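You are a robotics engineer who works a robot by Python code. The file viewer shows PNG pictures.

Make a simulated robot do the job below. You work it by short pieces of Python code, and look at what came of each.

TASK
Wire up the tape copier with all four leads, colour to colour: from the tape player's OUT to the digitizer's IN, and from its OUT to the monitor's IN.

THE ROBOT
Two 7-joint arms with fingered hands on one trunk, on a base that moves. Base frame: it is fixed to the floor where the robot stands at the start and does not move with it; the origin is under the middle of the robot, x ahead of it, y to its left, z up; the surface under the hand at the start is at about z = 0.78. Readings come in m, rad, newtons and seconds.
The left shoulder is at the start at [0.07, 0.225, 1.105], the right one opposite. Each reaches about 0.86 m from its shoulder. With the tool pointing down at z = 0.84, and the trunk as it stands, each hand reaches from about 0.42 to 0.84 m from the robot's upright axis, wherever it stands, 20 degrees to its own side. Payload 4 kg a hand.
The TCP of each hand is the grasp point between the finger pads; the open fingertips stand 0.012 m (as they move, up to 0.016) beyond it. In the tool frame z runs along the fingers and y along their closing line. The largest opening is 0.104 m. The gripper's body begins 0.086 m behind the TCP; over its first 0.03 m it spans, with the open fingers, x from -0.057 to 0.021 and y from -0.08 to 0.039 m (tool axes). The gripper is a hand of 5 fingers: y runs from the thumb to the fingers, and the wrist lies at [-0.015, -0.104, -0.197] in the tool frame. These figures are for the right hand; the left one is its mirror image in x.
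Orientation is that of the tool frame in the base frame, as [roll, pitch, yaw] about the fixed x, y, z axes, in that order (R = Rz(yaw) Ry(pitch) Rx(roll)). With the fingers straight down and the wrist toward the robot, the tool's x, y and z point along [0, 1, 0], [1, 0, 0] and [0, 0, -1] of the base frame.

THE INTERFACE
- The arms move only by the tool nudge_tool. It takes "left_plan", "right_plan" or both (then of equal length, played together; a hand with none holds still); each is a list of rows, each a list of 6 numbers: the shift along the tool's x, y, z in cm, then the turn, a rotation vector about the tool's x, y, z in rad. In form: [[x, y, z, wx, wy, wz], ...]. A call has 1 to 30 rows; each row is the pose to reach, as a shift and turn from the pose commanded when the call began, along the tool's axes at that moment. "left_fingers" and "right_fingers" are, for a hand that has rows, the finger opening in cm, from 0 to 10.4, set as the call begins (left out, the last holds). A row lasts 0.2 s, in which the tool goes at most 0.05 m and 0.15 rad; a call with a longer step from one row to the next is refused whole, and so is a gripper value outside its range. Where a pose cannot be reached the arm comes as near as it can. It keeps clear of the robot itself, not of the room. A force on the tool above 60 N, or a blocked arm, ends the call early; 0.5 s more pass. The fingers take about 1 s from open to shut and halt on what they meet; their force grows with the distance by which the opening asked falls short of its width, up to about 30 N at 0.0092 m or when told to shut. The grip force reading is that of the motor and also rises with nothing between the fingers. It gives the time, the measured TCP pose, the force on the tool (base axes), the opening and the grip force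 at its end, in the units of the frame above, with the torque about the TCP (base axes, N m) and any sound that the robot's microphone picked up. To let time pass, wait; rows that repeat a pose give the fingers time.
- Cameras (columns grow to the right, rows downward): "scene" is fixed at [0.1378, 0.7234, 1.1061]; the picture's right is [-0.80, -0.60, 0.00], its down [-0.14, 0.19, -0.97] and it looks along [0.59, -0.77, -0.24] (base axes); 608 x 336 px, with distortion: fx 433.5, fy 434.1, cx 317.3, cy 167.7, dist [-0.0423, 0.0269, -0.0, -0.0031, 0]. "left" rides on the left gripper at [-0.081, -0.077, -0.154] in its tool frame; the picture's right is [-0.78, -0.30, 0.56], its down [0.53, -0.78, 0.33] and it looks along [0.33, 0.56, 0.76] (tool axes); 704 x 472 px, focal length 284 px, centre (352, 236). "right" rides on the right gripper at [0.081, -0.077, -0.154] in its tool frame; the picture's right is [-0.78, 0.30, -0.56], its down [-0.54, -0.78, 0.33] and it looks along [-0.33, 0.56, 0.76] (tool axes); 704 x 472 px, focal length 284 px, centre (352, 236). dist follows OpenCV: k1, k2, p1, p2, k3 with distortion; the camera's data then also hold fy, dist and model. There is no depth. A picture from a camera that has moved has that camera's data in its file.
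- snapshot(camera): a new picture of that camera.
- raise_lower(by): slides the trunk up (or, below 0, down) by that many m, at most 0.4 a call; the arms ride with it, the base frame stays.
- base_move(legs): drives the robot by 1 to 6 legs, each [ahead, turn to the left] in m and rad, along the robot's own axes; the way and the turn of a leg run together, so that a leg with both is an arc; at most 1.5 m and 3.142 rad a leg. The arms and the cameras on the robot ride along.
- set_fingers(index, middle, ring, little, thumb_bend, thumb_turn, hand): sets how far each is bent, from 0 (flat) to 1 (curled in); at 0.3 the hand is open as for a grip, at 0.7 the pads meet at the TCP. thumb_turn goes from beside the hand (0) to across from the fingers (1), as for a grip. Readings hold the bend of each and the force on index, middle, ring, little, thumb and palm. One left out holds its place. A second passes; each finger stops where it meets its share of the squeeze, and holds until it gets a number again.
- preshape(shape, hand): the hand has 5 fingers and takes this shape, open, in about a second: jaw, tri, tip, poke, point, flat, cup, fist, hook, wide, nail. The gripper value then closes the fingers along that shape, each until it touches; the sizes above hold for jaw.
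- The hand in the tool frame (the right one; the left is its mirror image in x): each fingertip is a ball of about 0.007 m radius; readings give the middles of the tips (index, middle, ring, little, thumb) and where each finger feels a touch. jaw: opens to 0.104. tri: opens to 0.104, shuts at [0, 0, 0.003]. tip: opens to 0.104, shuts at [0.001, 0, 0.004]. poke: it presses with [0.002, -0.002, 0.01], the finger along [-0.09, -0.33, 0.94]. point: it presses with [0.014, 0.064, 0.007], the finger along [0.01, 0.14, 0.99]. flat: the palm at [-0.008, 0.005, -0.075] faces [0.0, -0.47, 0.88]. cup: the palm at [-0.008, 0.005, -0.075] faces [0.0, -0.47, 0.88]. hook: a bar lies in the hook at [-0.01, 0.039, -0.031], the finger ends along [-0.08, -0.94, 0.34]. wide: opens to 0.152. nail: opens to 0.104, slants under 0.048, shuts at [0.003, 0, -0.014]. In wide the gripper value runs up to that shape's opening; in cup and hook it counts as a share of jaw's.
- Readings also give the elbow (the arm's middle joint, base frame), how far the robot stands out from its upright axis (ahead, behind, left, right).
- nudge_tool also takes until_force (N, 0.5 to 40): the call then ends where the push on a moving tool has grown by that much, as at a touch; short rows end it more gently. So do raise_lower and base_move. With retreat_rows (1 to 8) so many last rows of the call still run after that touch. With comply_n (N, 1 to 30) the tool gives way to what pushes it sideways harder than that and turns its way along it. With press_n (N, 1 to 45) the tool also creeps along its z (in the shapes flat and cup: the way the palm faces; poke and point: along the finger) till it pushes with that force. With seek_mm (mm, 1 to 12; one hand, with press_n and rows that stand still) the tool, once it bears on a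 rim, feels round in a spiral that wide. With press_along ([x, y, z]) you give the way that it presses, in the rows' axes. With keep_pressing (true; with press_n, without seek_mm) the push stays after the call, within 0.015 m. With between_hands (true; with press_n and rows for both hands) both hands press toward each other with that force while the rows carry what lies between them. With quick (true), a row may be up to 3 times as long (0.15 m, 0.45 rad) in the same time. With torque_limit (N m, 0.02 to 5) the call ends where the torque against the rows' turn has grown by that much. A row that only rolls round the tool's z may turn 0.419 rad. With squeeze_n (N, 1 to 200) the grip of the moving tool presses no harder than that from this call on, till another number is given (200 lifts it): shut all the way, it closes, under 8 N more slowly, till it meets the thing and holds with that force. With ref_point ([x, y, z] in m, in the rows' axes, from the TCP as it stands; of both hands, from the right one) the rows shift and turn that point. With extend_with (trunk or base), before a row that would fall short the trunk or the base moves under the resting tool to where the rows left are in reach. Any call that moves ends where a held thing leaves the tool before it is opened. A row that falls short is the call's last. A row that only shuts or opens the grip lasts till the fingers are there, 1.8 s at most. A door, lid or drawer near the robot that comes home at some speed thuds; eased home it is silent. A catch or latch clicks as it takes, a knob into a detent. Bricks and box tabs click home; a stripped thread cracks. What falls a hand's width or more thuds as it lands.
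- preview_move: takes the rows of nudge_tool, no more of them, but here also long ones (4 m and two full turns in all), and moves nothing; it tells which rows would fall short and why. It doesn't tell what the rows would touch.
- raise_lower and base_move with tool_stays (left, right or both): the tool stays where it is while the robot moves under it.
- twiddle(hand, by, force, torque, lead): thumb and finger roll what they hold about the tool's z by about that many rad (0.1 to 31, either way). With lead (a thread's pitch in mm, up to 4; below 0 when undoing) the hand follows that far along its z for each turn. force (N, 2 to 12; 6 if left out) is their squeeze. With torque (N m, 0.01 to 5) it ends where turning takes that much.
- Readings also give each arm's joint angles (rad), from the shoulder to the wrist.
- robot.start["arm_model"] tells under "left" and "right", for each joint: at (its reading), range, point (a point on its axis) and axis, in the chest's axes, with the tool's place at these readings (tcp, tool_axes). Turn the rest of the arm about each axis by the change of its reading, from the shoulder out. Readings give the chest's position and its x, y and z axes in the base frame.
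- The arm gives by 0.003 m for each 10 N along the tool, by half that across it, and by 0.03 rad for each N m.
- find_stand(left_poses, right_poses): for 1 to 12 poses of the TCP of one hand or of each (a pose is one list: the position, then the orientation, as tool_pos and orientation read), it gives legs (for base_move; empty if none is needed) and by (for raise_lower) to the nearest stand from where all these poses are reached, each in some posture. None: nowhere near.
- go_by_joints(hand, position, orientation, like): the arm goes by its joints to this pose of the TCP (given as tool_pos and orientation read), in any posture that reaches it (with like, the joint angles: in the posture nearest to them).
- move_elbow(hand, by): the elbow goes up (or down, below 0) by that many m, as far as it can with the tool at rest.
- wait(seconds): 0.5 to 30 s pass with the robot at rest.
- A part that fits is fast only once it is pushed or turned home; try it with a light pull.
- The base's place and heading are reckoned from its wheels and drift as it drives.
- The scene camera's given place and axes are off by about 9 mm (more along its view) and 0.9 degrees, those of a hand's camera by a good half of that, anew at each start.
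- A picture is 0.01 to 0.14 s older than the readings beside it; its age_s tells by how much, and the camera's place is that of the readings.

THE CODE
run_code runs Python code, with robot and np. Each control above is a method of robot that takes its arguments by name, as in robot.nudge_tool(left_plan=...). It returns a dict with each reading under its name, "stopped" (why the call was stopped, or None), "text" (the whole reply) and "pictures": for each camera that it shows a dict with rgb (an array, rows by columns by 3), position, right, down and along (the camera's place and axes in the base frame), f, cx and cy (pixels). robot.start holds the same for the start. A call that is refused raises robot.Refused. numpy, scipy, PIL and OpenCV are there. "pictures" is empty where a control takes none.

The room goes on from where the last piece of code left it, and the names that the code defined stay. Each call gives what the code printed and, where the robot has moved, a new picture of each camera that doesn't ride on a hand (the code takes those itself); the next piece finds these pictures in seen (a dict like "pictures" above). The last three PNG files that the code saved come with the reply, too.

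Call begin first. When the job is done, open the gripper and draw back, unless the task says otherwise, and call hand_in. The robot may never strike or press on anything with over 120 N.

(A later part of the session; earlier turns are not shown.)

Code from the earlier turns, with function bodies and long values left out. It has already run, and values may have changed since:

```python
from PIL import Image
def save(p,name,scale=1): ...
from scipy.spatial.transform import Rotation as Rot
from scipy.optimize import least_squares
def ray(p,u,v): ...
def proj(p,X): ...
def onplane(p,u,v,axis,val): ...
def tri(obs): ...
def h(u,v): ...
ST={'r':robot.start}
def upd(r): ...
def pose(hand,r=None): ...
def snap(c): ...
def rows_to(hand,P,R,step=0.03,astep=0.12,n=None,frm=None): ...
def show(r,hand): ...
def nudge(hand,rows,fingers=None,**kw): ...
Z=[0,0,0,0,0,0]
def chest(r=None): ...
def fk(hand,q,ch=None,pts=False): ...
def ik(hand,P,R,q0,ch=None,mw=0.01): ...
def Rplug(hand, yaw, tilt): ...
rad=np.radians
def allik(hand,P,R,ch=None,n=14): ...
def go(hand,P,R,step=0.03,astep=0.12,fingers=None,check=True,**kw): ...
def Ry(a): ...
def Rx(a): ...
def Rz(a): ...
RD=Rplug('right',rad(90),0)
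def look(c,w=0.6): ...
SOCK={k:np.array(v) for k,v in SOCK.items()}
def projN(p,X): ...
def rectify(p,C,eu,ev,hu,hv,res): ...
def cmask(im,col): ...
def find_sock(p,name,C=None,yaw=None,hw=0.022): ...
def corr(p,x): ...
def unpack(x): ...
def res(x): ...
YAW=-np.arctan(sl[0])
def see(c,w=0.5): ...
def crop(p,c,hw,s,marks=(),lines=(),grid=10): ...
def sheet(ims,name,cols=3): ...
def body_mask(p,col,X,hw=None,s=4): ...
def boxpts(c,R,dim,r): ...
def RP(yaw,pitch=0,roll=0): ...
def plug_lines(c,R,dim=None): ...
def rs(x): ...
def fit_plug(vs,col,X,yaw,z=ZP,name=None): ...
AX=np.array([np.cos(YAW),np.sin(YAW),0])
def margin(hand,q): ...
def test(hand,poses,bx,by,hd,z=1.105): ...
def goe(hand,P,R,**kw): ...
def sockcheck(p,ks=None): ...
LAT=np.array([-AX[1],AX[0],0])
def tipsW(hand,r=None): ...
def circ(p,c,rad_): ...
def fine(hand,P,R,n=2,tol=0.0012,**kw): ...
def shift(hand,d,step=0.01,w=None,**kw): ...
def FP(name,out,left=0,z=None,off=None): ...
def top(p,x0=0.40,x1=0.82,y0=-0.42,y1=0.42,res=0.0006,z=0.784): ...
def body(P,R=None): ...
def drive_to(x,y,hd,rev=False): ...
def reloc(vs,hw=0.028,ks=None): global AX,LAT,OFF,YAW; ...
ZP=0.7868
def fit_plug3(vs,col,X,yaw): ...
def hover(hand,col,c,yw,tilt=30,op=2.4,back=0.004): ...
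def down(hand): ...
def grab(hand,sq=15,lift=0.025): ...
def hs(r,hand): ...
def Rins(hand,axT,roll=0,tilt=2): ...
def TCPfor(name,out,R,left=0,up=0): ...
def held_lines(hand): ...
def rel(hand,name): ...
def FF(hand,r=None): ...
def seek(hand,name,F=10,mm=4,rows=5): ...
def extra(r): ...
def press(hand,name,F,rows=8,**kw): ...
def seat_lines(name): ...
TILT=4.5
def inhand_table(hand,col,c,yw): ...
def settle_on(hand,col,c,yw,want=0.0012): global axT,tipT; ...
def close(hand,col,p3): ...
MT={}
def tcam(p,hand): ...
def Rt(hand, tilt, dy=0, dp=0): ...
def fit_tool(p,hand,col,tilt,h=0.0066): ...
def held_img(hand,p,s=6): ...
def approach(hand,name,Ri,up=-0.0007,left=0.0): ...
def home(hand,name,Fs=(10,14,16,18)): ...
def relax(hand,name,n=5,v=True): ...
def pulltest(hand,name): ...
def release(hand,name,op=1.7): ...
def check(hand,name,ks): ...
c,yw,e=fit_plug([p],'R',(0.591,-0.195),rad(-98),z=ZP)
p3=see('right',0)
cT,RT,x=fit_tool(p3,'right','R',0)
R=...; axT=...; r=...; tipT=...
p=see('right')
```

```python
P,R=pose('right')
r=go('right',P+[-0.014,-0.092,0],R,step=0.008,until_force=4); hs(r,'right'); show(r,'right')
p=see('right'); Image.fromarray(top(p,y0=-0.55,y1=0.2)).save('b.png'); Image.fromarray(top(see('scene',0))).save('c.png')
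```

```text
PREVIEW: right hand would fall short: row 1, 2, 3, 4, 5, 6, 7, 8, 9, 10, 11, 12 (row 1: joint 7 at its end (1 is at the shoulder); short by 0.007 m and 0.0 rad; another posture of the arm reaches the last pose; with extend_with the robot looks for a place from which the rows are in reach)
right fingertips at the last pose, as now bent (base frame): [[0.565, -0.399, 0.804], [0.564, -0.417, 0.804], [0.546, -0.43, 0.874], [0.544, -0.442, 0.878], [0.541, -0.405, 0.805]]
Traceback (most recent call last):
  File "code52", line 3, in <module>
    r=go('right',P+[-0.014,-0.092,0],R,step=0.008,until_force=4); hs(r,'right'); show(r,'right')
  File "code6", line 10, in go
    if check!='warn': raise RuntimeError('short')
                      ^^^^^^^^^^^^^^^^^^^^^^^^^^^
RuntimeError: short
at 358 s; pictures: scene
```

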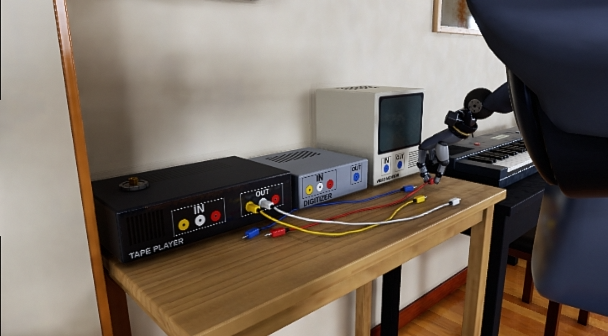

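```python
show(ST['r'],'right'); print(ST['r']['right_elbow'])
r=upd(robot.move_elbow(hand='right',by=-0.08)); show(r,'right'); print(r['right_elbow'])
P,R=pose('right')
for d in (0,-8,-15,-22):
    print(d,robot.preview_move(right_plan=rows_to('right',P+[-0.014,-0.092,0],Rz(d)@R,0.008))['text'][:130])
```

```text
right pos [ 0.5673 -0.3135  0.8072] ori [ 3.14  -0.004  1.435] F [0.5, -0.4, 0.2] open 0.0081 grip 12.3 q [1.82, 1.613, -2.14, 1.538, -1.644, 0.607, -3.021] stopped None
[0.1682, -0.2792, 1.1015]
right pos [ 0.5673 -0.3135  0.8072] ori [ 3.14  -0.004  1.435] F [-0.4, -0.5, -0.3] open 0.0082 grip 12.3 q [1.82, 1.613, -2.14, 1.538, -1.644, 0.607, -3.021] stopped None
[0.1682, -0.2792, 1.1015]
0 right hand would fall short: row 1, 2, 3, 4, 5, 6, 7, 8, 9, 10, 11, 12 (row 1: joint 7 at its end (1 is at the shoulder); short by
-8 right hand would fall short: row 4, 5, 6, 7, 8, 9, 10, 11, 12 (row 4: joint 7 at its end (1 is at the shoulder); short by 0.01 m a
-15 every row is in reach
right fingertips at the last pose, as now bent (base frame): [[0.566, -0.401, 0.804], [0.561, -0.419, 0.805]
-22 every row is in reach
right fingertips at the last pose, as now bent (base frame): [[0.566, -0.403, 0.804], [0.559, -0.419, 0.805]
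at 359 s; pictures: scene
```

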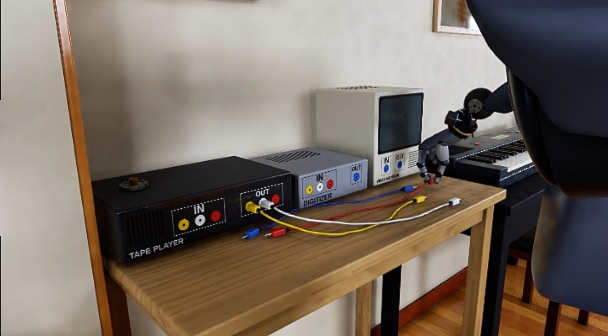

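```python
r=go('right',P+[-0.016,-0.09,0],Rz(-18)@R,step=0.008,until_force=4); hs(r,'right'); show(r,'right')
p=see('right'); Image.fromarray(top(p,y0=-0.55,y1=0.2)).save('b.png'); Image.fromarray(top(see('scene',0))).save('c.png')
```

```text
F [0.2, -0.5, -0.2] open 0.0082 grip 12.0 ff [6.5, 5.5, 0.1, 0.0, 12.1, 0.1] tips [[0.0085, 0.0087, 0.0038], [-0.0092, 0.011, 0.003], [-0.0015, -0.0132, 0.0029]] touch [[0.0096, 0.005, 0.0038], [-0.0082, 0.0056, 0.0035], [0.001, -0.0079, 0.0036]] stop  []
right pos [ 0.5519 -0.4051  0.8088] ori [-3.141 -0.003  1.123] F [0.2, -0.5, -0.2] open 0.0082 grip 12.0 q [1.77, 1.606, -2.098, 1.34, -1.686, 0.62, -2.838] stopped None
at 363 s; pictures: scene, b.png, c.png
```

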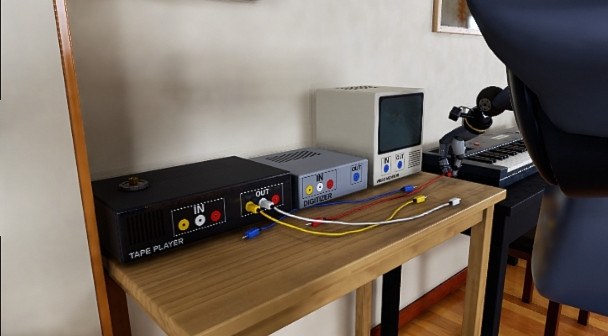

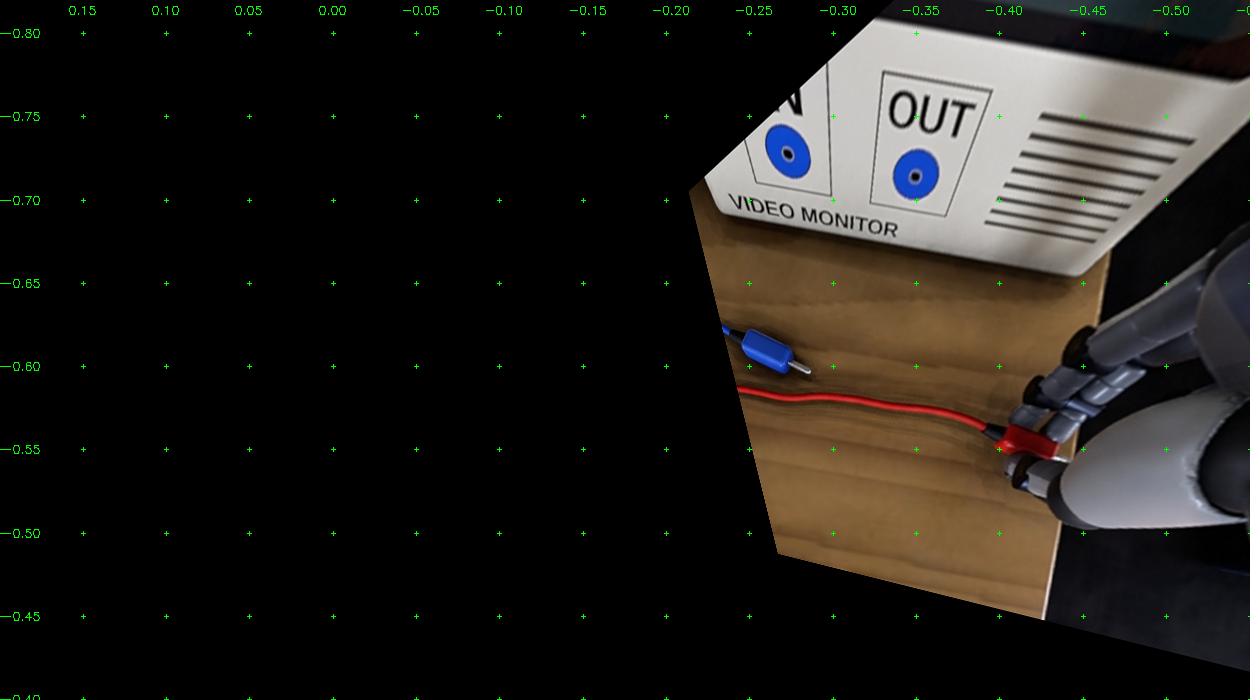

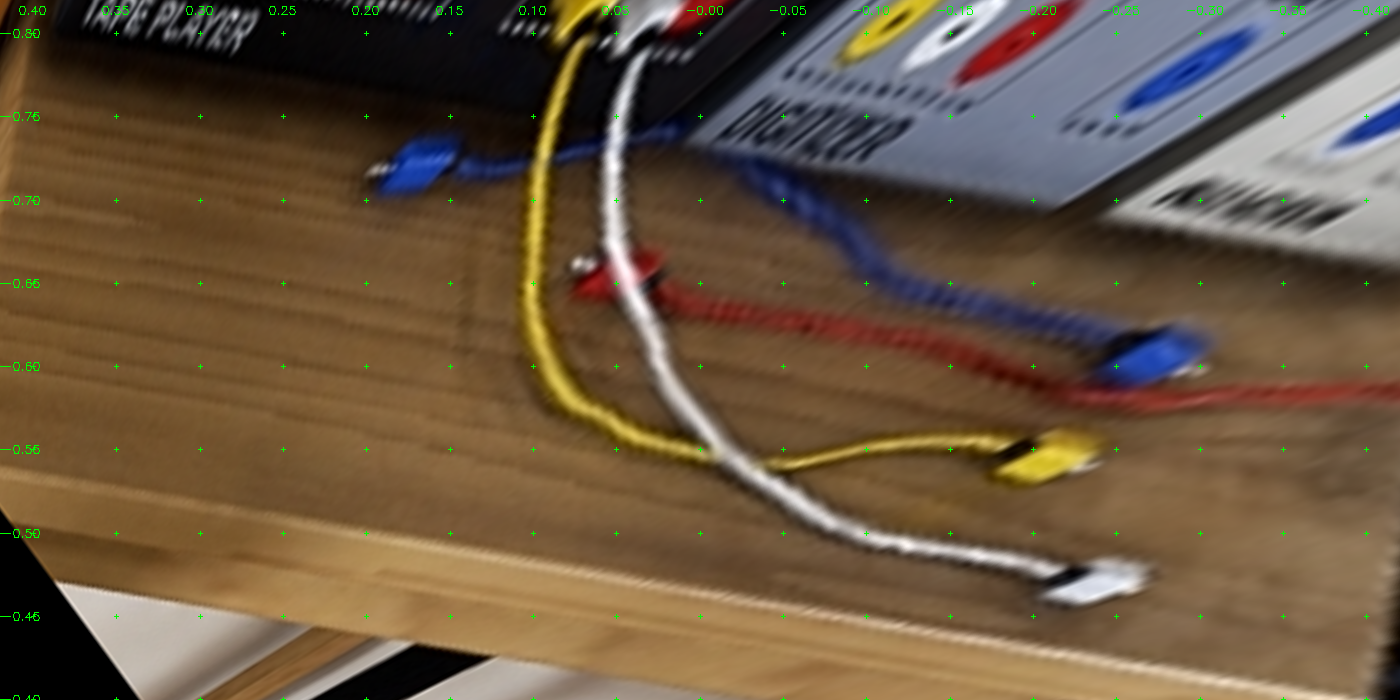

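```python
r=shift('right',[0,0,-0.02],step=0.0015,until_force=2.5); hs(r,'right'); print(r['right_tool_pos'])
r=nudge('right',[Z]*4,fingers=2.4); hs(r,'right')
r=shift('right',[0,0,0.03],step=0.006)
r=go('right',(0.54,-0.25,0.92),Rplug('right',rad(65),0))
r=go('right',(0.62,0.0,0.90),Rplug('right',rad(72),rad(TILT)))
p=see('right'); save(p,'b.png',1.5)
print(fit_plug([p],'R',(0.655,0.05),rad(70),z=ZP,name='a.png')); show(ST['r'],'right')
```

```text
F [0.3, -0.6, 0.4] open 0.007 grip 12.6 ff [6.0, 5.7, 0.1, 0.0, 11.7, 0.0] tips [[0.0079, 0.0103, 0.0033], [-0.0081, 0.0113, 0.0034], [-0.0015, -0.0132, 0.0029]] touch [[0.0077, 0.0055, 0.0041], [-0.0093, 0.0058, 0.0035], [0.0009, -0.0085, 0.0034]] stop stopped in row 13 (right hand): the force on the tool change []
[0.5517, -0.4049, 0.7914]
F [0.06, -0.01, 0.48] open 0.023 grip 0.1 ff [0.0, 0.0, 0.0, 0.1, 0.5, 0.0] tips [[0.0091, 0.0192, 0.0046], [-0.0075, 0.0188, 0.0038], [-0.0001, -0.0197, 0.0027]] touch [[0.0038, -0.0227, 0.0113]] stop  []
  go: right err [-0.003  -0.0004 -0.0024] 0.006 None
(array([0.6582, 0.0567, 0.7868]), np.float64(1.2941472454317662), 0.37735148697735904)
right pos [ 0.617  -0.0005  0.8976] ori [-3.139 -0.074  1.263] F [0.3, 0.4, -0.4] open 0.025 grip 0.1 q [1.731, 1.148, -1.799, 2.103, -2.18, 1.246, -1.714] stopped None
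at 375 s; pictures: scene, b.png, a.png
```

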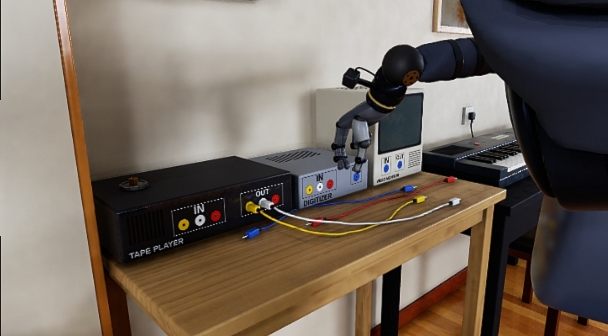

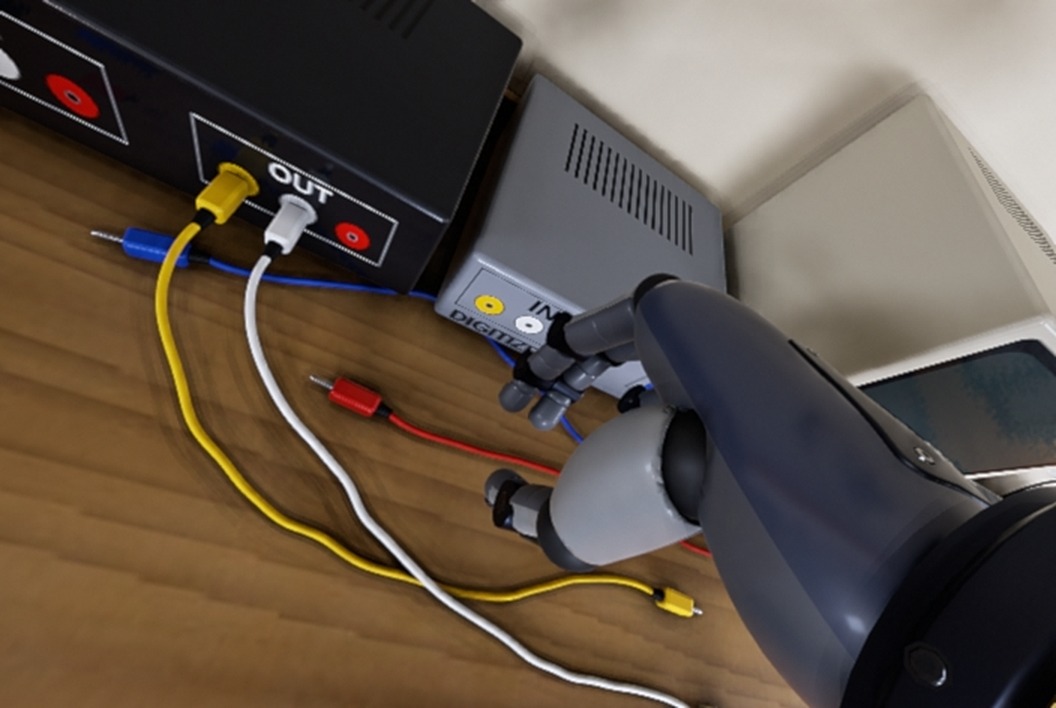

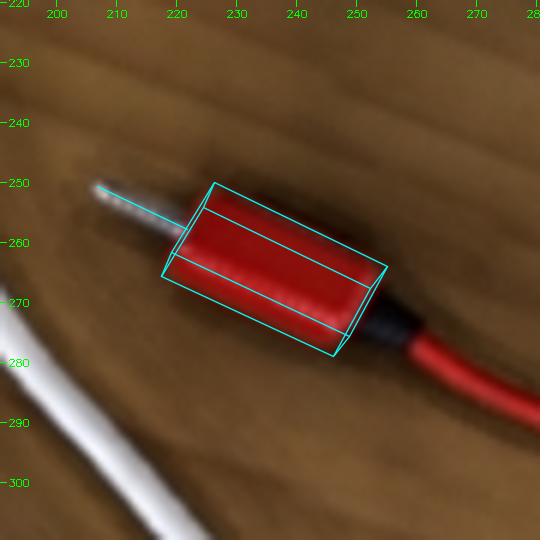

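```python
def settle_on(hand,col,tilt=None,lo=0.0002,hi=0.0030):
    global tipT,axT,RT
    tilt=TILT if tilt is None else tilt
    down(hand)
    for i in range(5):
        p=see(hand,0.5); cT,RT,x=fit_tool(p,hand,col,tilt)
        P,R=pose(hand); B=R@Rt(hand,tilt)
        ea=x[0]-(lo+hi)/2; el=x[1]
        if (lo<x[0]<hi and abs(el)<0.002) or i==4: break
        d=B[:,0]*ea*0.8+B[:,1]*el*0.8; d[2]=0
        shift(hand,[0,0,0.0015]); shift(hand,d,step=0.002)
        shift(hand,[0,0,-0.005],step=0.001,until_force=1.8)
    tipT=cT+RT[:,0]*0.028; axT=RT[:,0]
    hs(ST['r'],hand)
    return p,(lo-0.001<x[0]<hi+0.0005 and abs(el)<0.003 and abs(x[2])<0.15)
def close(hand,col,p3,lift=0.04):
    r=nudge(hand,[Z]*5,fingers=0,squeeze_n=6); hs(r,hand)
    r=nudge(hand,[Z]*4,squeeze_n=16); hs(r,hand)
    r=shift(hand,[0,0,lift],step=0.006); hs(r,hand)
    pb=see(hand)
    sheet([held_img(hand,p3),held_img(hand,pb)],'b.png',2)
c,yw,p1,p2=hover('right','R',(0.6582,0.0567),1.294,tilt=TILT,op=2.4,back=0.0)
p3,ok=settle_on('right','R')
if ok: close('right','R',p3)
```

```text
fit [0.659  0.0566 0.7868] 74.4 0.37
fine [ 0.0018 -0.001  -0.    ]
right pos [0.6602 0.0537 0.8088] ori [-3.14  -0.08   1.298] F [-0.6, 0.0, -0.4] open 0.025 grip 0.0 q [1.529, 0.906, -1.838, 1.904, -2.367, 1.129, -1.566] stopped None
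elbow [0.3801, -0.1925, 1.0904]
z [0.6597, 0.054, 0.7924] touch [None, [-0.013, 0.0165, 0.0115], None, None, None] ff [0.0, 2.2, 0.0, 0.0, 0.1, 0.1] F [0.73, 0.25, 2.3]
  plug ahead/left mm [1.4 1.8] yaw -0.9 fit 0.41
F [-0.18, -0.48, 1.88] open 0.0248 grip 0.0 ff [0.0, 1.7, 0.0, 0.0, 0.1, 0.0] tips [[0.0091, 0.0192, 0.0046], [-0.0083, 0.0189, 0.0042], [-0.0002, -0.0195, 0.0032]] touch [[-0.0116, 0.0168, 0.0124]] stop  []
F [0.52, -0.14, 2.32] open 0.0059 grip 5.9 ff [4.6, 4.4, 0.0, 0.0, 7.3, 0.0] tips [[0.0088, 0.0094, 0.0046], [-0.0087, 0.0112, 0.0045], [-0.0011, -0.0134, 0.0025]] touch [[0.0079, 0.0047, 0.0048], [-0.0107, 0.007, 0.007], [0.0003, -0.0076, 0.0035]] stop  []
F [0.66, 0.11, 1.82] open 0.006 grip 16.0 ff [8.6, 6.9, 0.1, 0.0, 15.3, 0.0] tips [[0.0083, 0.0083, 0.0049], [-0.0093, 0.0103, 0.0028], [-0.0007, -0.0133, 0.0028]] touch [[0.0077, 0.0038, 0.0038], [-0.0099, 0.0061, 0.0026], [-0.0007, -0.0084, 0.0034]] stop  []
F [-0.4, 0.9, -0.3] open 0.0057 grip 15.9 ff [8.3, 6.8, 0.0, 0.1, 15.1, 0.0] tips [[0.0083, 0.0083, 0.0049], [-0.0093, 0.0103, 0.0028], [-0.0007, -0.0133, 0.0028]] touch [[0.008, 0.0036, 0.005], [-0.0097, 0.0057, 0.0033], [-0.0011, -0.0075, 0.0032]] stop  []
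at 390 s; pictures: scene, a.png, b.png
```

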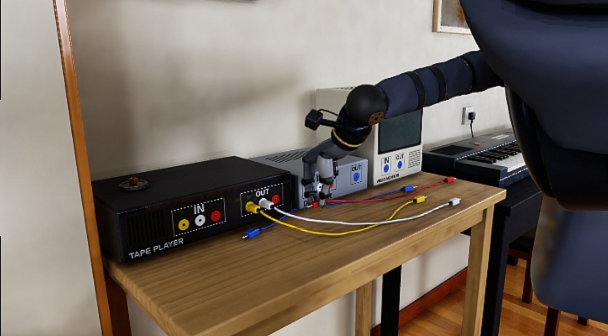

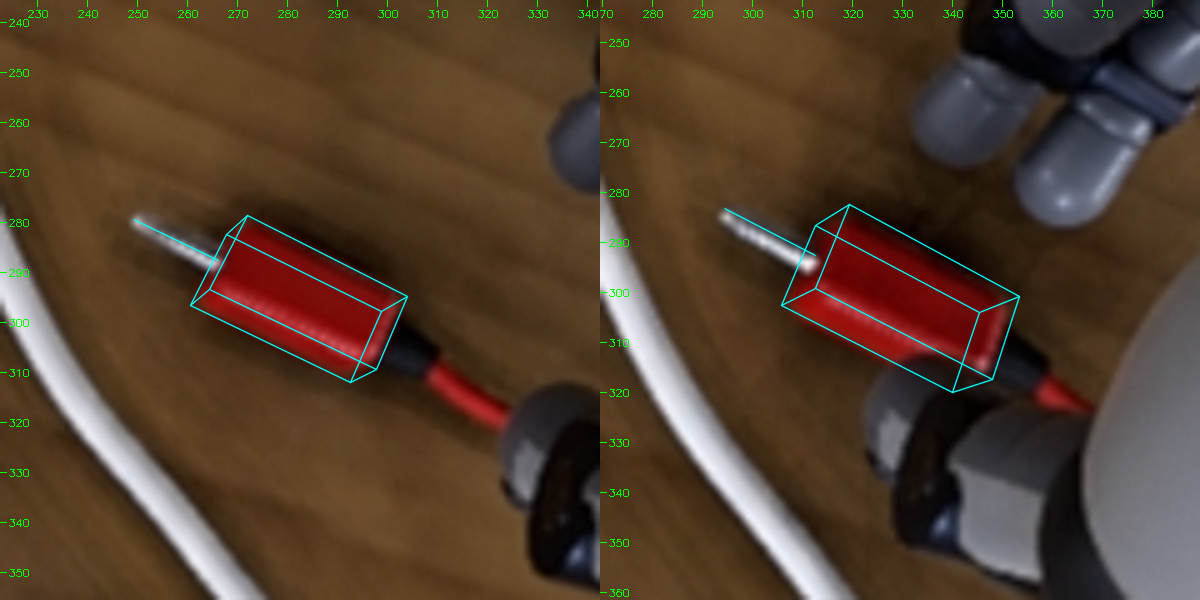

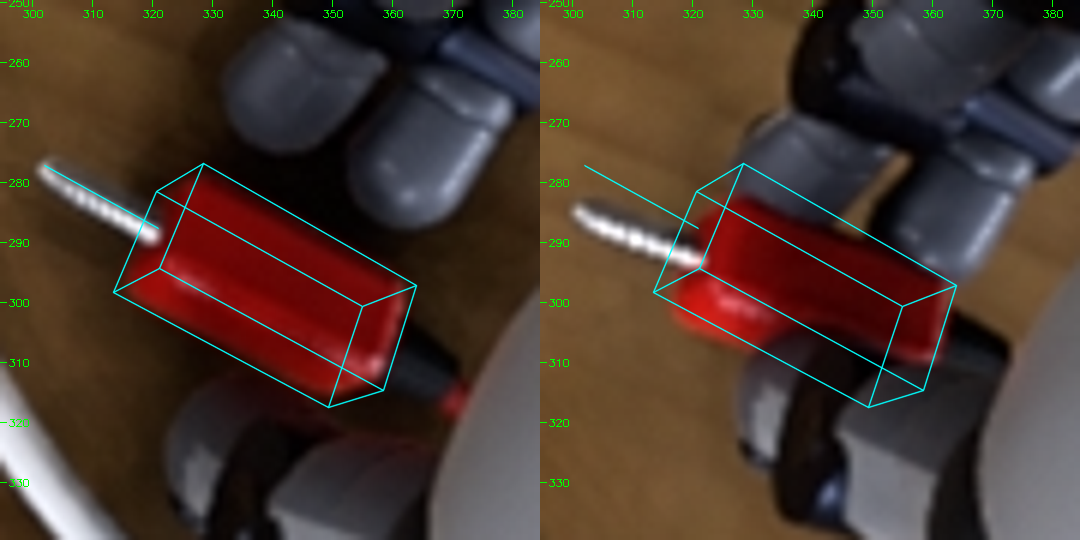

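```python
def refit(hand,tip,base,tilt=None,h=0.0066):
    global tipT,axT,RT
    tilt=TILT if tilt is None else tilt
    q=MT[hand]; B=Rt(hand,tilt)
    def rs(x):
        c=B@np.array([x[0],x[1],-h]); a=Rt(hand,tilt,x[2])[:,0]
        return np.r_[projN(q,c+a*0.028)-tip,projN(q,c+a*0.014)-base,x[1]/0.002]
    s=least_squares(rs,np.zeros(3),x_scale=[.001,.001,.03]); x=s.x
    RT=Rt(hand,tilt,x[2]); axT=RT[:,0]; tipT=B@np.array([x[0],x[1],-h])+axT*0.028
    print('refit',(x[:2]*1000).round(1),np.degrees(x[2]).round(1),s.fun.round(2),tipT)
refit('right',(301,283.7),(322,292.0))
Ri=Rins('right',axT,tilt=TILT)
r=go('right',FP('tpR',0.10,-0.02,0.85),Rplug('right',rad(40),rad(TILT)),step=0.008,astep=0.06); hs(r,'right')
pm=see('right'); sockcheck(pm,['tpR','dgY'])
r=go('right',TCPfor('tpR',0.075,Ri,left=-0.003,up=0.012),Ri,step=0.008,astep=0.06); hs(r,'right'); show(r,'right')
pm2=see('right'); sockcheck(pm2,['tpR','dgY'])
sheet([held_img('right',pm),held_img('right',pm2)],'a.png',2); save(pm2,'b.png',1.5)
```

```text
refit [0.1 1.7] 8.2 [ 0.44  0.4  -0.34 -0.63  0.83] [ 0.0272 -0.0056  0.0088]
  go: right err [ 0.0033 -0.      0.0024] 0.004 None
F [-1.2, 0.5, 0.3] open 0.0053 grip 15.7 ff [8.5, 6.7, 0.0, 0.0, 15.3, 0.0] tips [[0.0095, 0.0079, 0.0044], [-0.0081, 0.0107, 0.0037], [-0.0007, -0.0133, 0.0028]] touch [[0.0087, 0.0042, 0.0035], [-0.0081, 0.0064, 0.005], [-0.0003, -0.0081, 0.003]] stop  []
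tpR D 21.6 offset mm (left,up) -1.3 -0.6
dgY D 18.1 offset mm (left,up) -1.0 0.2
F [-0.1, 0.3, 0.5] open 0.0054 grip 15.5 ff [8.6, 6.9, 0.1, 0.0, 15.5, 0.0] tips [[0.0085, 0.0071, 0.0043], [-0.0089, 0.0095, 0.0033], [-0.0012, -0.0132, 0.0028]] touch [[0.0081, 0.0043, 0.004], [-0.0089, 0.0062, 0.0027], [-0.0011, -0.0079, 0.003]] stop  []
right pos [0.6416 0.0962 0.8408] ori [-3.141 -0.078 -0.325] F [-0.1, 0.3, 0.5] open 0.0054 grip 15.5 q [1.738, 0.323, -2.037, 1.414, -1.538, 1.815, -0.185] stopped None
at 397 s; pictures: scene, a.png, b.png
```

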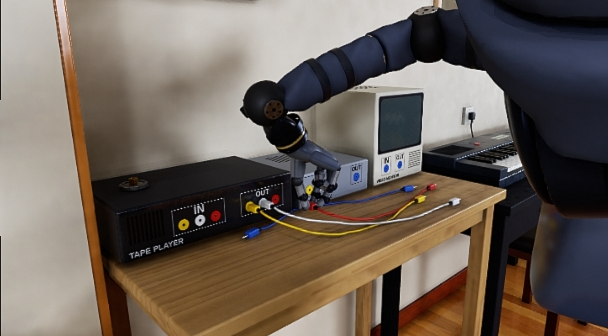

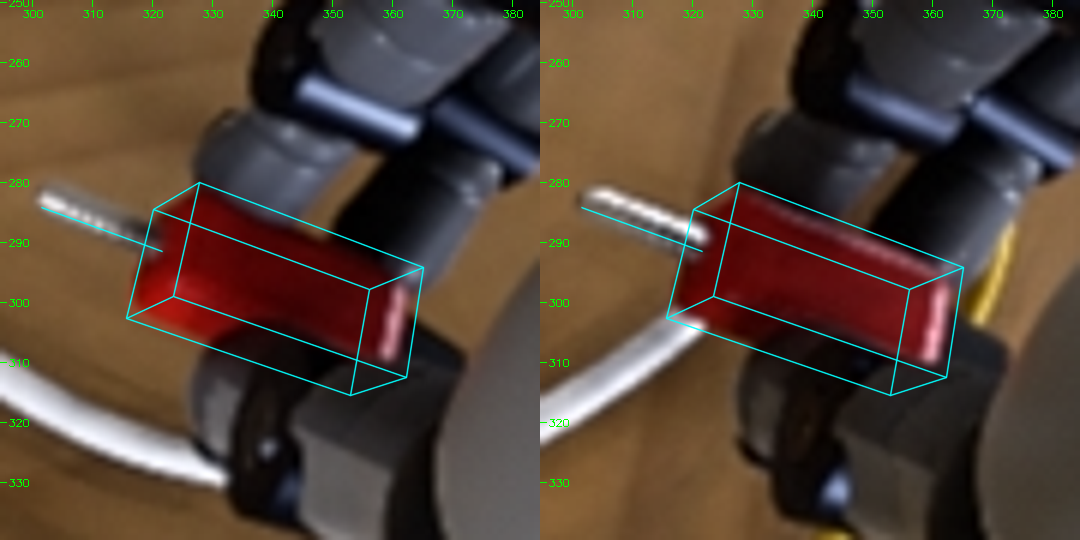

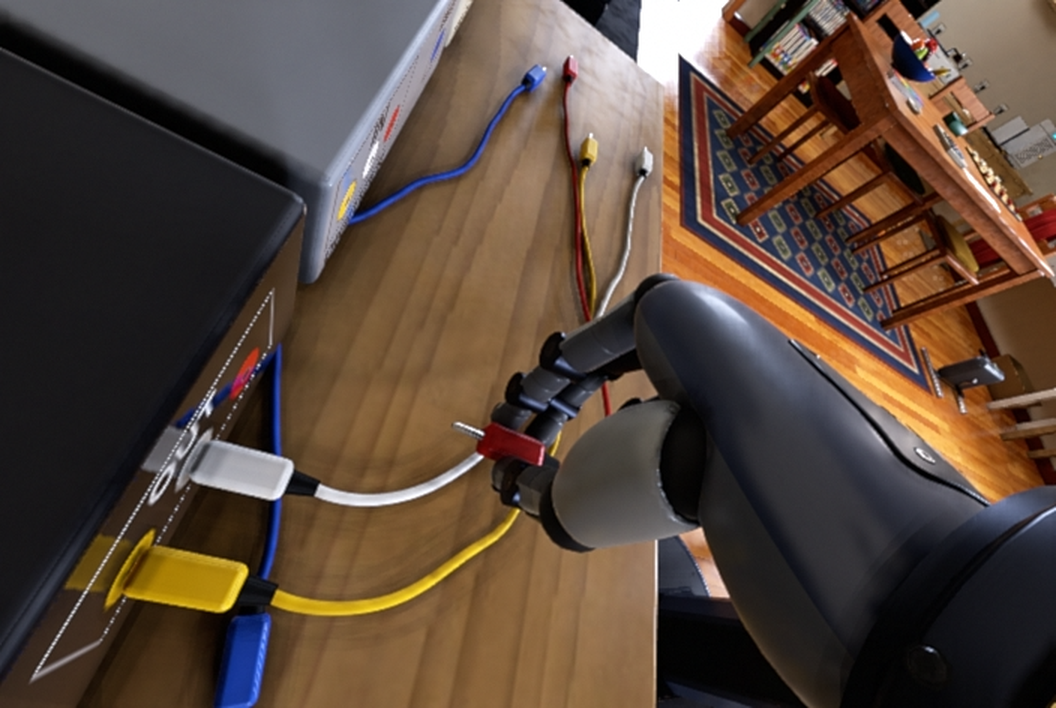

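```python
refit('right',(301.3,282.3),(322,290.3))
Ri=Rins('right',axT,tilt=TILT)
go('right',TCPfor('tpR',0.04,Ri,left=-0.003,up=0.008),Ri,step=0.006,until_force=5)
approach('right','tpR',Ri,up=-0.0003,left=0.0)
r=nudge('right',[Z]*2,squeeze_n=20)
r=press('right','tpR',7,rows=8)
if rel('right','tpR')[0]>5.5:
    ok=home('right','tpR',(12,16,18)); print(ok)
pS=see('scene',0); Image.fromarray(crop(pS,projN(pS,SOCK['tpR']),30,12)).save('a.png')
```

```text
refit [0.3 0.9] 7.8 [ 0.31  0.23 -0.26 -0.35  0.43] [ 0.0275 -0.0047  0.0088]
approach [array([-10.2,  -1. ,  -1.2]), array([-8.4, -2.6, -1.3]), array([-7.3, -1.1, -0.7])] [-0.   0.3 -0.4]
touch [ 2.8  0.  -0.6] [-1.3 -1.1 -0.9] True []
F [-1.43, -0.87, -0.88] open 0.0053 grip 16.2 ff [9.5, 7.2, 0.0, 0.0, 16.0, 0.0] tips [[0.0088, 0.0072, 0.0044], [-0.0075, 0.0101, 0.0039], [-0.0007, -0.0125, 0.0033]] touch [[0.009, 0.0042, 0.004], [-0.008, 0.006, 0.0032], [-0.0001, -0.0089, 0.0036]] stop  []
press 7 [ 7.5  1.1 -0.7] [-3.   0.5 -0.3] T [0.03, 0.05, 0.03] []
F [-2.81, 1.05, -0.28] open 0.0051 grip 19.7 ff [10.9, 8.7, 0.1, 0.1, 19.3, 0.0] tips [[0.0088, 0.0072, 0.0044], [-0.0095, 0.01, 0.005], [-0.0007, -0.0125, 0.0033]] touch [[0.0075, 0.0032, 0.0039], [-0.0091, 0.0064, 0.0029], [-0.0009, -0.0082, 0.0034]] stop  []
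press 12 [11.3  0.5  0.2] [-8.8 -0.7 -0.4] T [0.0, 0.06, 0.01] []
F [-8.79, 0.92, -0.43] open 0.0051 grip 20.5 ff [10.7, 9.4, 0.0, 0.0, 19.1, 0.1] tips [[0.0088, 0.0072, 0.0044], [-0.0102, 0.0116, 0.0041], [-0.0025, -0.0128, 0.0031]] touch [[0.0082, 0.0038, 0.0038], [-0.0102, 0.0059, 0.0032], [-0.002, -0.0082, 0.003]] stop  []
press 16 [15.  -1.8 -1.1] [-12.2  -1.9  -0.9] T [0.05, 0.07, -0.19] ['heard: snap']
F [-12.37, 0.36, -0.87] open 0.0049 grip 20.1 ff [24.9, 8.9, 0.0, 0.1, 20.9, 0.0] tips [[0.0119, 0.0067, 0.0038], [-0.009, 0.0107, 0.0043], [-0.002, -0.013, 0.003]] touch [[0.0129, 0.0048, 0.0053], [-0.01, 0.0062, 0.0031], [0.0001, -0.0085, 0.0029]] stop  ['heard: snap']
True
at 416 s; pictures: scene, a.png
```

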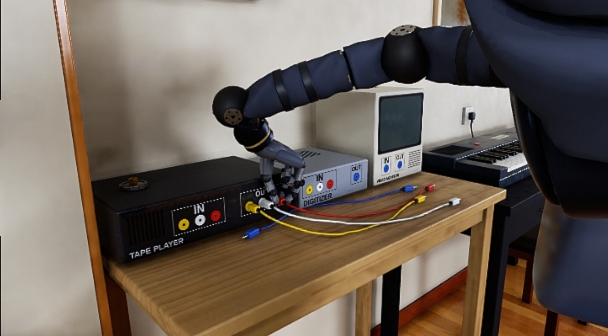

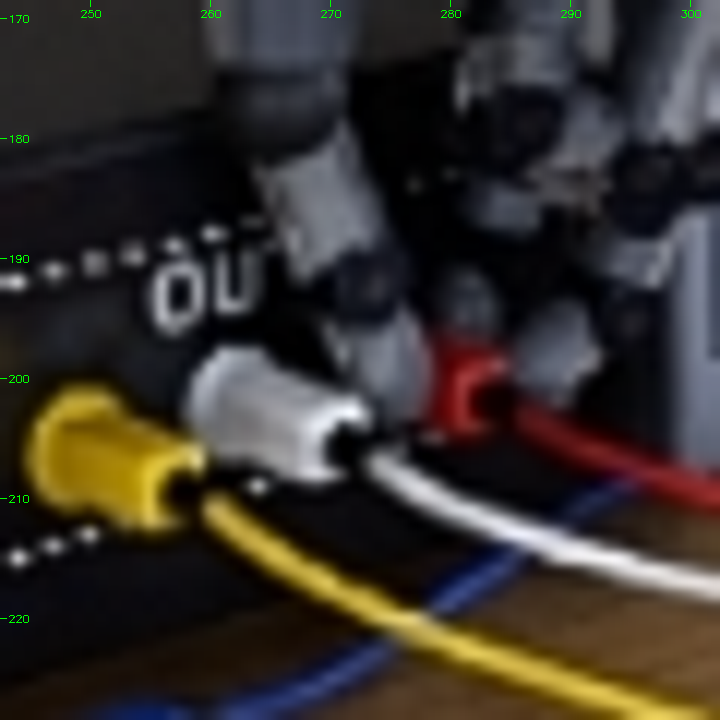

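```python
r=nudge('right',[Z]*3,squeeze_n=14); hs(r,'right'); print(extra(r))
relax('right','tpR'); pulltest('right','tpR'); release('right','tpR',op=1.6)
p=check('right','tpR',['tpY','tpW','tpR']); save(p,'b.png',1.5)
Image.fromarray(top(see('scene',0))).save('c.png')
```

```text
F [-14.67, -0.42, -1.21] open 0.0046 grip 14.7 ff [11.3, 6.9, 0.0, 0.0, 14.7, 0.1] tips [[0.0084, 0.0084, 0.0037], [-0.0077, 0.0111, 0.0041], [-0.002, -0.0127, 0.003]] touch [[0.0083, 0.0042, 0.0043], [-0.0087, 0.0059, 0.0043], [-0.0013, -0.0077, 0.0035]] stop  []
[]
  relax [16.2 -0.2 -1.4] [-12.8  -2.9  -1. ]
  relax [16.4 -1.6 -0.5] [-5.1 -0.7 -2.2]
  relax [16.2 -1.6 -0.7] [-3.1 -1.5 -0.3]
  relax [16.  -1.6 -0.6] [-1.7 -0.8 -0.2]
  relax [15.2 -2.6 -1.2] [-1.3 -0.4  1.3]
  pull [15.4 -2.7 -1.1] [-2.3  0.3  0.5] []
  pull [15.  -2.9 -1.1] [0.3 1.8 0.1] []
  pull [14.9 -2.9 -1.1] [0.4 1.7 0.4] []
  pull [14.8 -2.9 -1.1] [0.9 1.7 0.6] []
  pull [14.8 -2.9 -1.1] [1.6 2.2 0.7] []
  pull [14.8 -2.9 -1.1] [1.5 1.7 0.4] []
F [0.64, 0.02, 0.24] open 0.0175 grip 0.1 ff [0.0, 0.0, 0.1, 0.0, 0.1, 0.0] tips [[0.0082, 0.0149, 0.0039], [-0.0087, 0.0149, 0.0035], [-0.0001, -0.0167, 0.0024]] touch [] stop  []
[]
F [0.5, -0.4, 0.6] open 0.0175 grip 0.0 ff [0.0, 0.0, 0.0, 0.0, 0.1, 0.0] tips [[0.0082, 0.0149, 0.0039], [-0.0087, 0.0149, 0.0035], [-0.0006, -0.0161, 0.0025]] touch [] stop  []
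F [0.1, -0.9, -0.2] open 0.0175 grip 0.0 ff [0.0, 0.0, 0.1, 0.0, 0.0, 0.0] tips [[0.0082, 0.0149, 0.0039], [-0.0087, 0.0149, 0.0035], [-0.0006, -0.0161, 0.0025]] touch [] stop  []
at 436 s; pictures: scene, a.png, b.png, c.png
```

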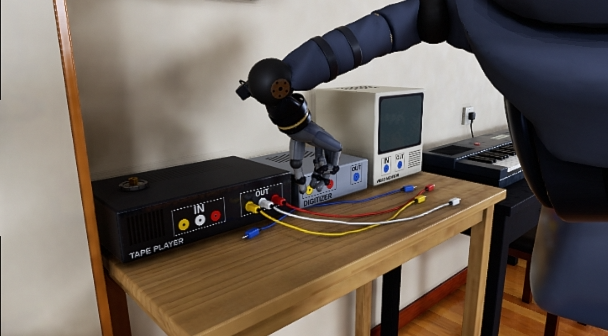

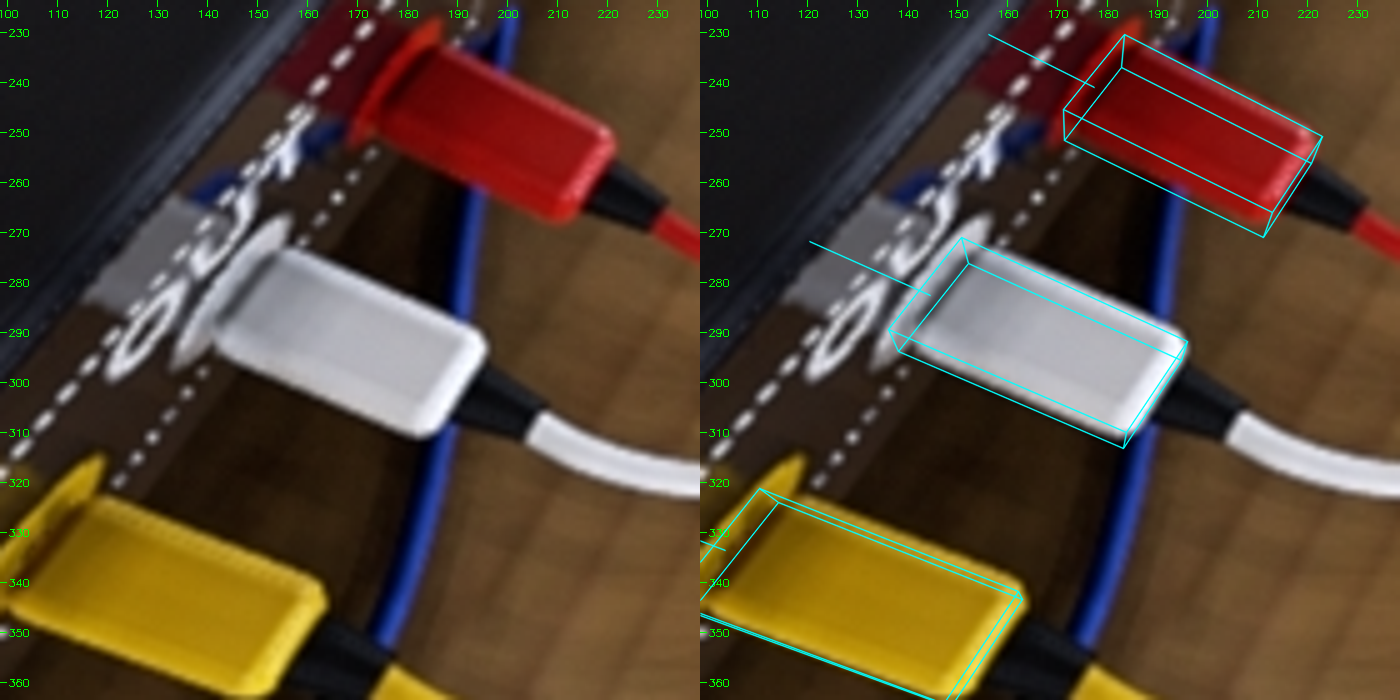

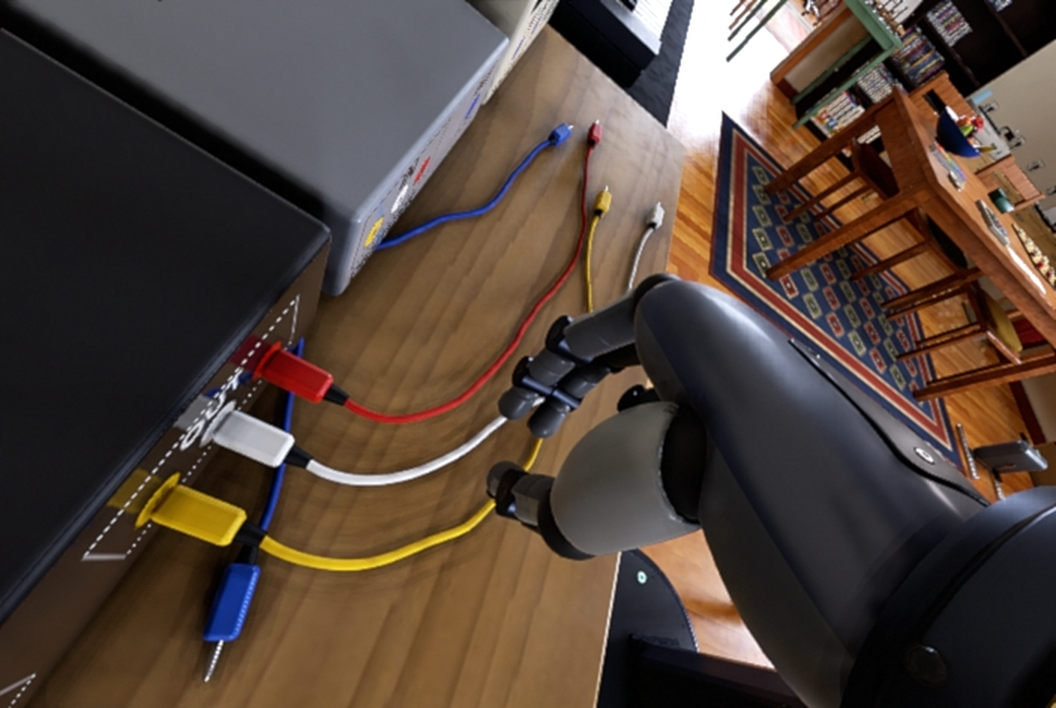

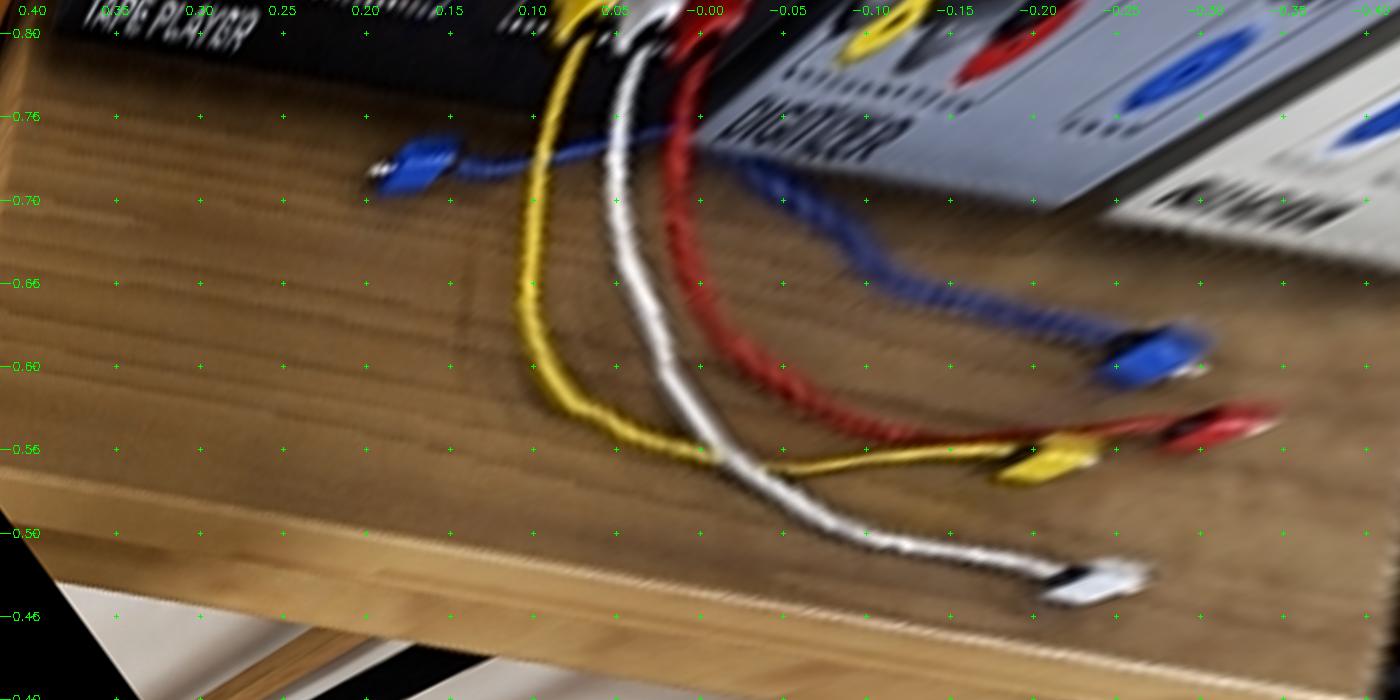

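```python
def RollR(hand,roll,tilt=None): return Rot.from_rotvec(AX*rad(roll)).as_matrix()@Rplug(hand,YAW,rad(TILT if tilt is None else tilt))
# negative roll about AX leans the hand to the left
print(RollR('left',-27)[:,2])
lp=[('red2',np.array([.565,-.305,.793]),Rplug('left',rad(-100),rad(TILT))),('wh2',np.array([.475,-.23,.793]),Rplug('left',rad(-100),rad(TILT))),('blue2',np.array([.6,-.38,.793]),Rplug('left',rad(-100),rad(TILT))),('dgY',FP('dgY',.015),RollR('left',0)),('dgR',FP('dgR',.015),RollR('left',-8)),('dgRfar',FP('dgR',.13),RollR('left',0)),('dgB',FP('dgB',.015),RollR('left',-27))]
rp=[('blue1',np.array([.63,-.15,.793]),Rplug('right',rad(80),rad(TILT))),('moB',FP('moB',.015),RollR('right',-8)),('dgB',FP('dgB',.015),RollR('right',0))]
for b in [(0.04,0,-20),(0.03,-0.12,-15),(0.03,-0.12,-5),(0.0,-0.2,-10)]: test('left',lp,*b); test('right',rp,*b)
r=go('right',(0.56,0.04,1.0),Rplug('right',rad(50),0))
P,R=body((0.45,-0.22,1.06),RD); r=go('right',P,R)
r=upd(robot.move_elbow(hand='right',by=-0.2)); print(r['right_elbow']); show(r,'right')
P,R=body((0.45,0.2,1.06),RD); r=go('left',P,R)
r=upd(robot.move_elbow(hand='left',by=-0.25)); print(r['left_elbow'],r['stands out']); show(r,'left')
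```

```text
[-0.004  -0.4593 -0.8883]
left 0.04 0 -20 red2:0.38/q2=-0.03/q4=1.3 wh2:0.44/q2=0.14/q4=1.8 blue2:0.05/q2=-0.35/q4=0.6 dgY:0.26/q2=0.29/q4=1.1 dgR:0.30/q2=0.20/q4=1.0 dgRfar:0.04/q2=0.21/q4=1.5 dgB:0.44/q2=0.17/q4=0.9
right 0.04 0 -20 blue1:0.58/q2=0.18/q4=1.4 moB:0.01/q2=-0.39/q4=0.2 dgB:X
left 0.03 -0.12 -15 red2:0.60/q2=0.23/q4=1.6 wh2:0.44/q2=0.41/q4=2.1 blue2:0.39/q2=-0.01/q4=1.2 dgY:0.29/q2=0.48/q4=1.2 dgR:0.34/q2=0.40/q4=1.2 dgRfar:0.12/q2=0.46/q4=1.7 dgB:0.48/q2=0.38/q4=1.2
right 0.03 -0.12 -15 blue1:0.38/q2=-0.02/q4=1.3 moB:X dgB:X
left 0.03 -0.12 -5 red2:0.40/q2=0.00/q4=1.4 wh2:0.51/q2=0.22/q4=1.9 blue2:0.12/q2=-0.28/q4=0.9 dgY:0.30/q2=0.18/q4=0.9 dgR:0.34/q2=0.10/q4=0.9 dgRfar:0.23/q2=0.21/q4=1.5 dgB:0.46/q2=0.06/q4=0.9
right 0.03 -0.12 -5 blue1:0.57/q2=0.22/q4=1.5 moB:0.16/q2=-0.16/q4=0.6 dgB:X
left 0.0 -0.2 -10 red2:0.67/q2=0.35/q4=1.7 wh2:0.40/q2=0.59/q4=2.1 blue2:0.50/q2=0.10/q4=1.3 dgY:0.34/q2=0.47/q4=1.0 dgR:0.37/q2=0.40/q4=1.0 dgRfar:0.27/q2=0.56/q4=1.6 dgB:0.49/q2=0.38/q4=1.0
right 0.0 -0.2 -10 blue1:0.23/q2=-0.17/q4=1.0 moB:X dgB:X
[0.381, -0.1905, 1.0653]
right pos [0.5407 0.0608 1.0613] ori [-3.139 -0.002  1.566] F [-0.1, 0.6, -0.4] open 0.0175 grip 0.0 q [1.321, 0.881, -0.665, 2.234, -1.925, 1.99, -2.103] stopped None
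[0.3845, 0.7385, 1.0661] [0.506, 0.27, 0.534, 0.549]
left pos [0.5364 0.4808 1.0603] ori [3.138 0.005 1.582] F [0.3, -1.0, 0.1] open 0.0048 grip 0.1 q [1.36, 0.819, -0.712, 2.234, 1.204, -2.004, 1.087] stopped None
at 446 s; pictures: scene
```

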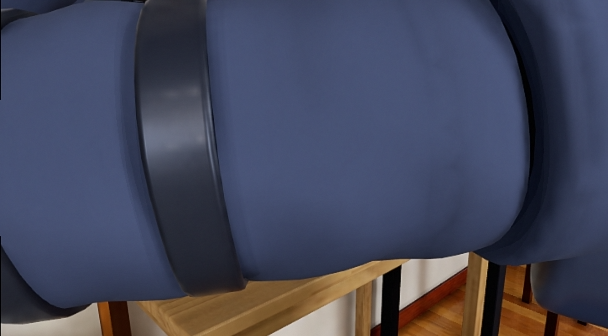

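```python
r=drive_to(0.03,-0.10,-15)
P,R=body((0.42,-0.36,1.12),RD); r=go('right',P,R,check='warn')
r=upd(robot.preshape(shape='tri',hand='left'))
r=upd(robot.move_elbow(hand='left',by=0.08)); print(r['left_elbow'])
vs=[]
for P,R in [((0.57,-0.02,0.93),Rplug('left',rad(-100),0)),((0.60,-0.07,0.865),Ry(-12)@Rplug('left',rad(-100),0)),((0.59,-0.15,0.865),Rplug('left',rad(-70),rad(15)))]:
    r=go('left',P,R,fingers=2.4); vs.append(see('left')); show(ST['r'],'left')
reloc(vs,ks=['dgY','dgW','dgR','dgB','moB'])
for p in vs: sockcheck(p,['dgY','dgW','dgR','dgB','moB']); print()
save(vs[-1],'a.png',1.5); Image.fromarray(top(vs[0])).save('b.png')
```

```text
[0.0631, -0.0932, -0.173] None
[0.4058, 0.3468, 1.1402]
  go: left err [ 0.0018 -0.0012 -0.0027] 0.003 None
left pos [ 0.572  -0.0214  0.9276] ori [3.141 0.003 1.397] F [0.0, -0.2, 0.3] open 0.0229 grip 0.0 q [1.45, 0.885, -1.372, 2.227, 0.949, -1.532, 1.306] stopped None
  go: left err [-0.0019  0.002   0.0012] 0.006 None
left pos [ 0.5985 -0.0683  0.8658] ori [ 2.94  -0.039  1.399] F [0.3, 0.5, -1.1] open 0.0219 grip 0.1 q [1.304, 0.728, -1.515, 2.171, 0.492, -1.506, 1.447] stopped None
left pos [ 0.5892 -0.1487  0.8663] ori [3.134 0.265 1.911] F [-0.4, -0.5, -0.8] open 0.0219 grip 0.1 q [1.215, 0.429, -1.363, 1.981, 0.583, -1.772, 1.96] stopped None
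reloc [ 0.018   0.0018 -0.0007  0.0091] n 9 rms 0.69 yaw -9.59
dgW D 19.1 offset mm (left,up) 0.6 -0.6
dgR D 20.3 offset mm (left,up) 0.5 -0.7
dgB D 20.8 offset mm (left,up) 0.3 -0.8
moB D 19.7 offset mm (left,up) 0.1 -0.9

dgB D 20.9 offset mm (left,up) -0.1 -0.7
moB D 20.0 offset mm (left,up) -0.5 -0.8

dgR D 20.2 offset mm (left,up) -0.5 1.8
dgB D 20.7 offset mm (left,up) -0.5 1.8
moB D 19.8 offset mm (left,up) -0.4 1.7
at 466 s; pictures: scene, a.png, b.png
```

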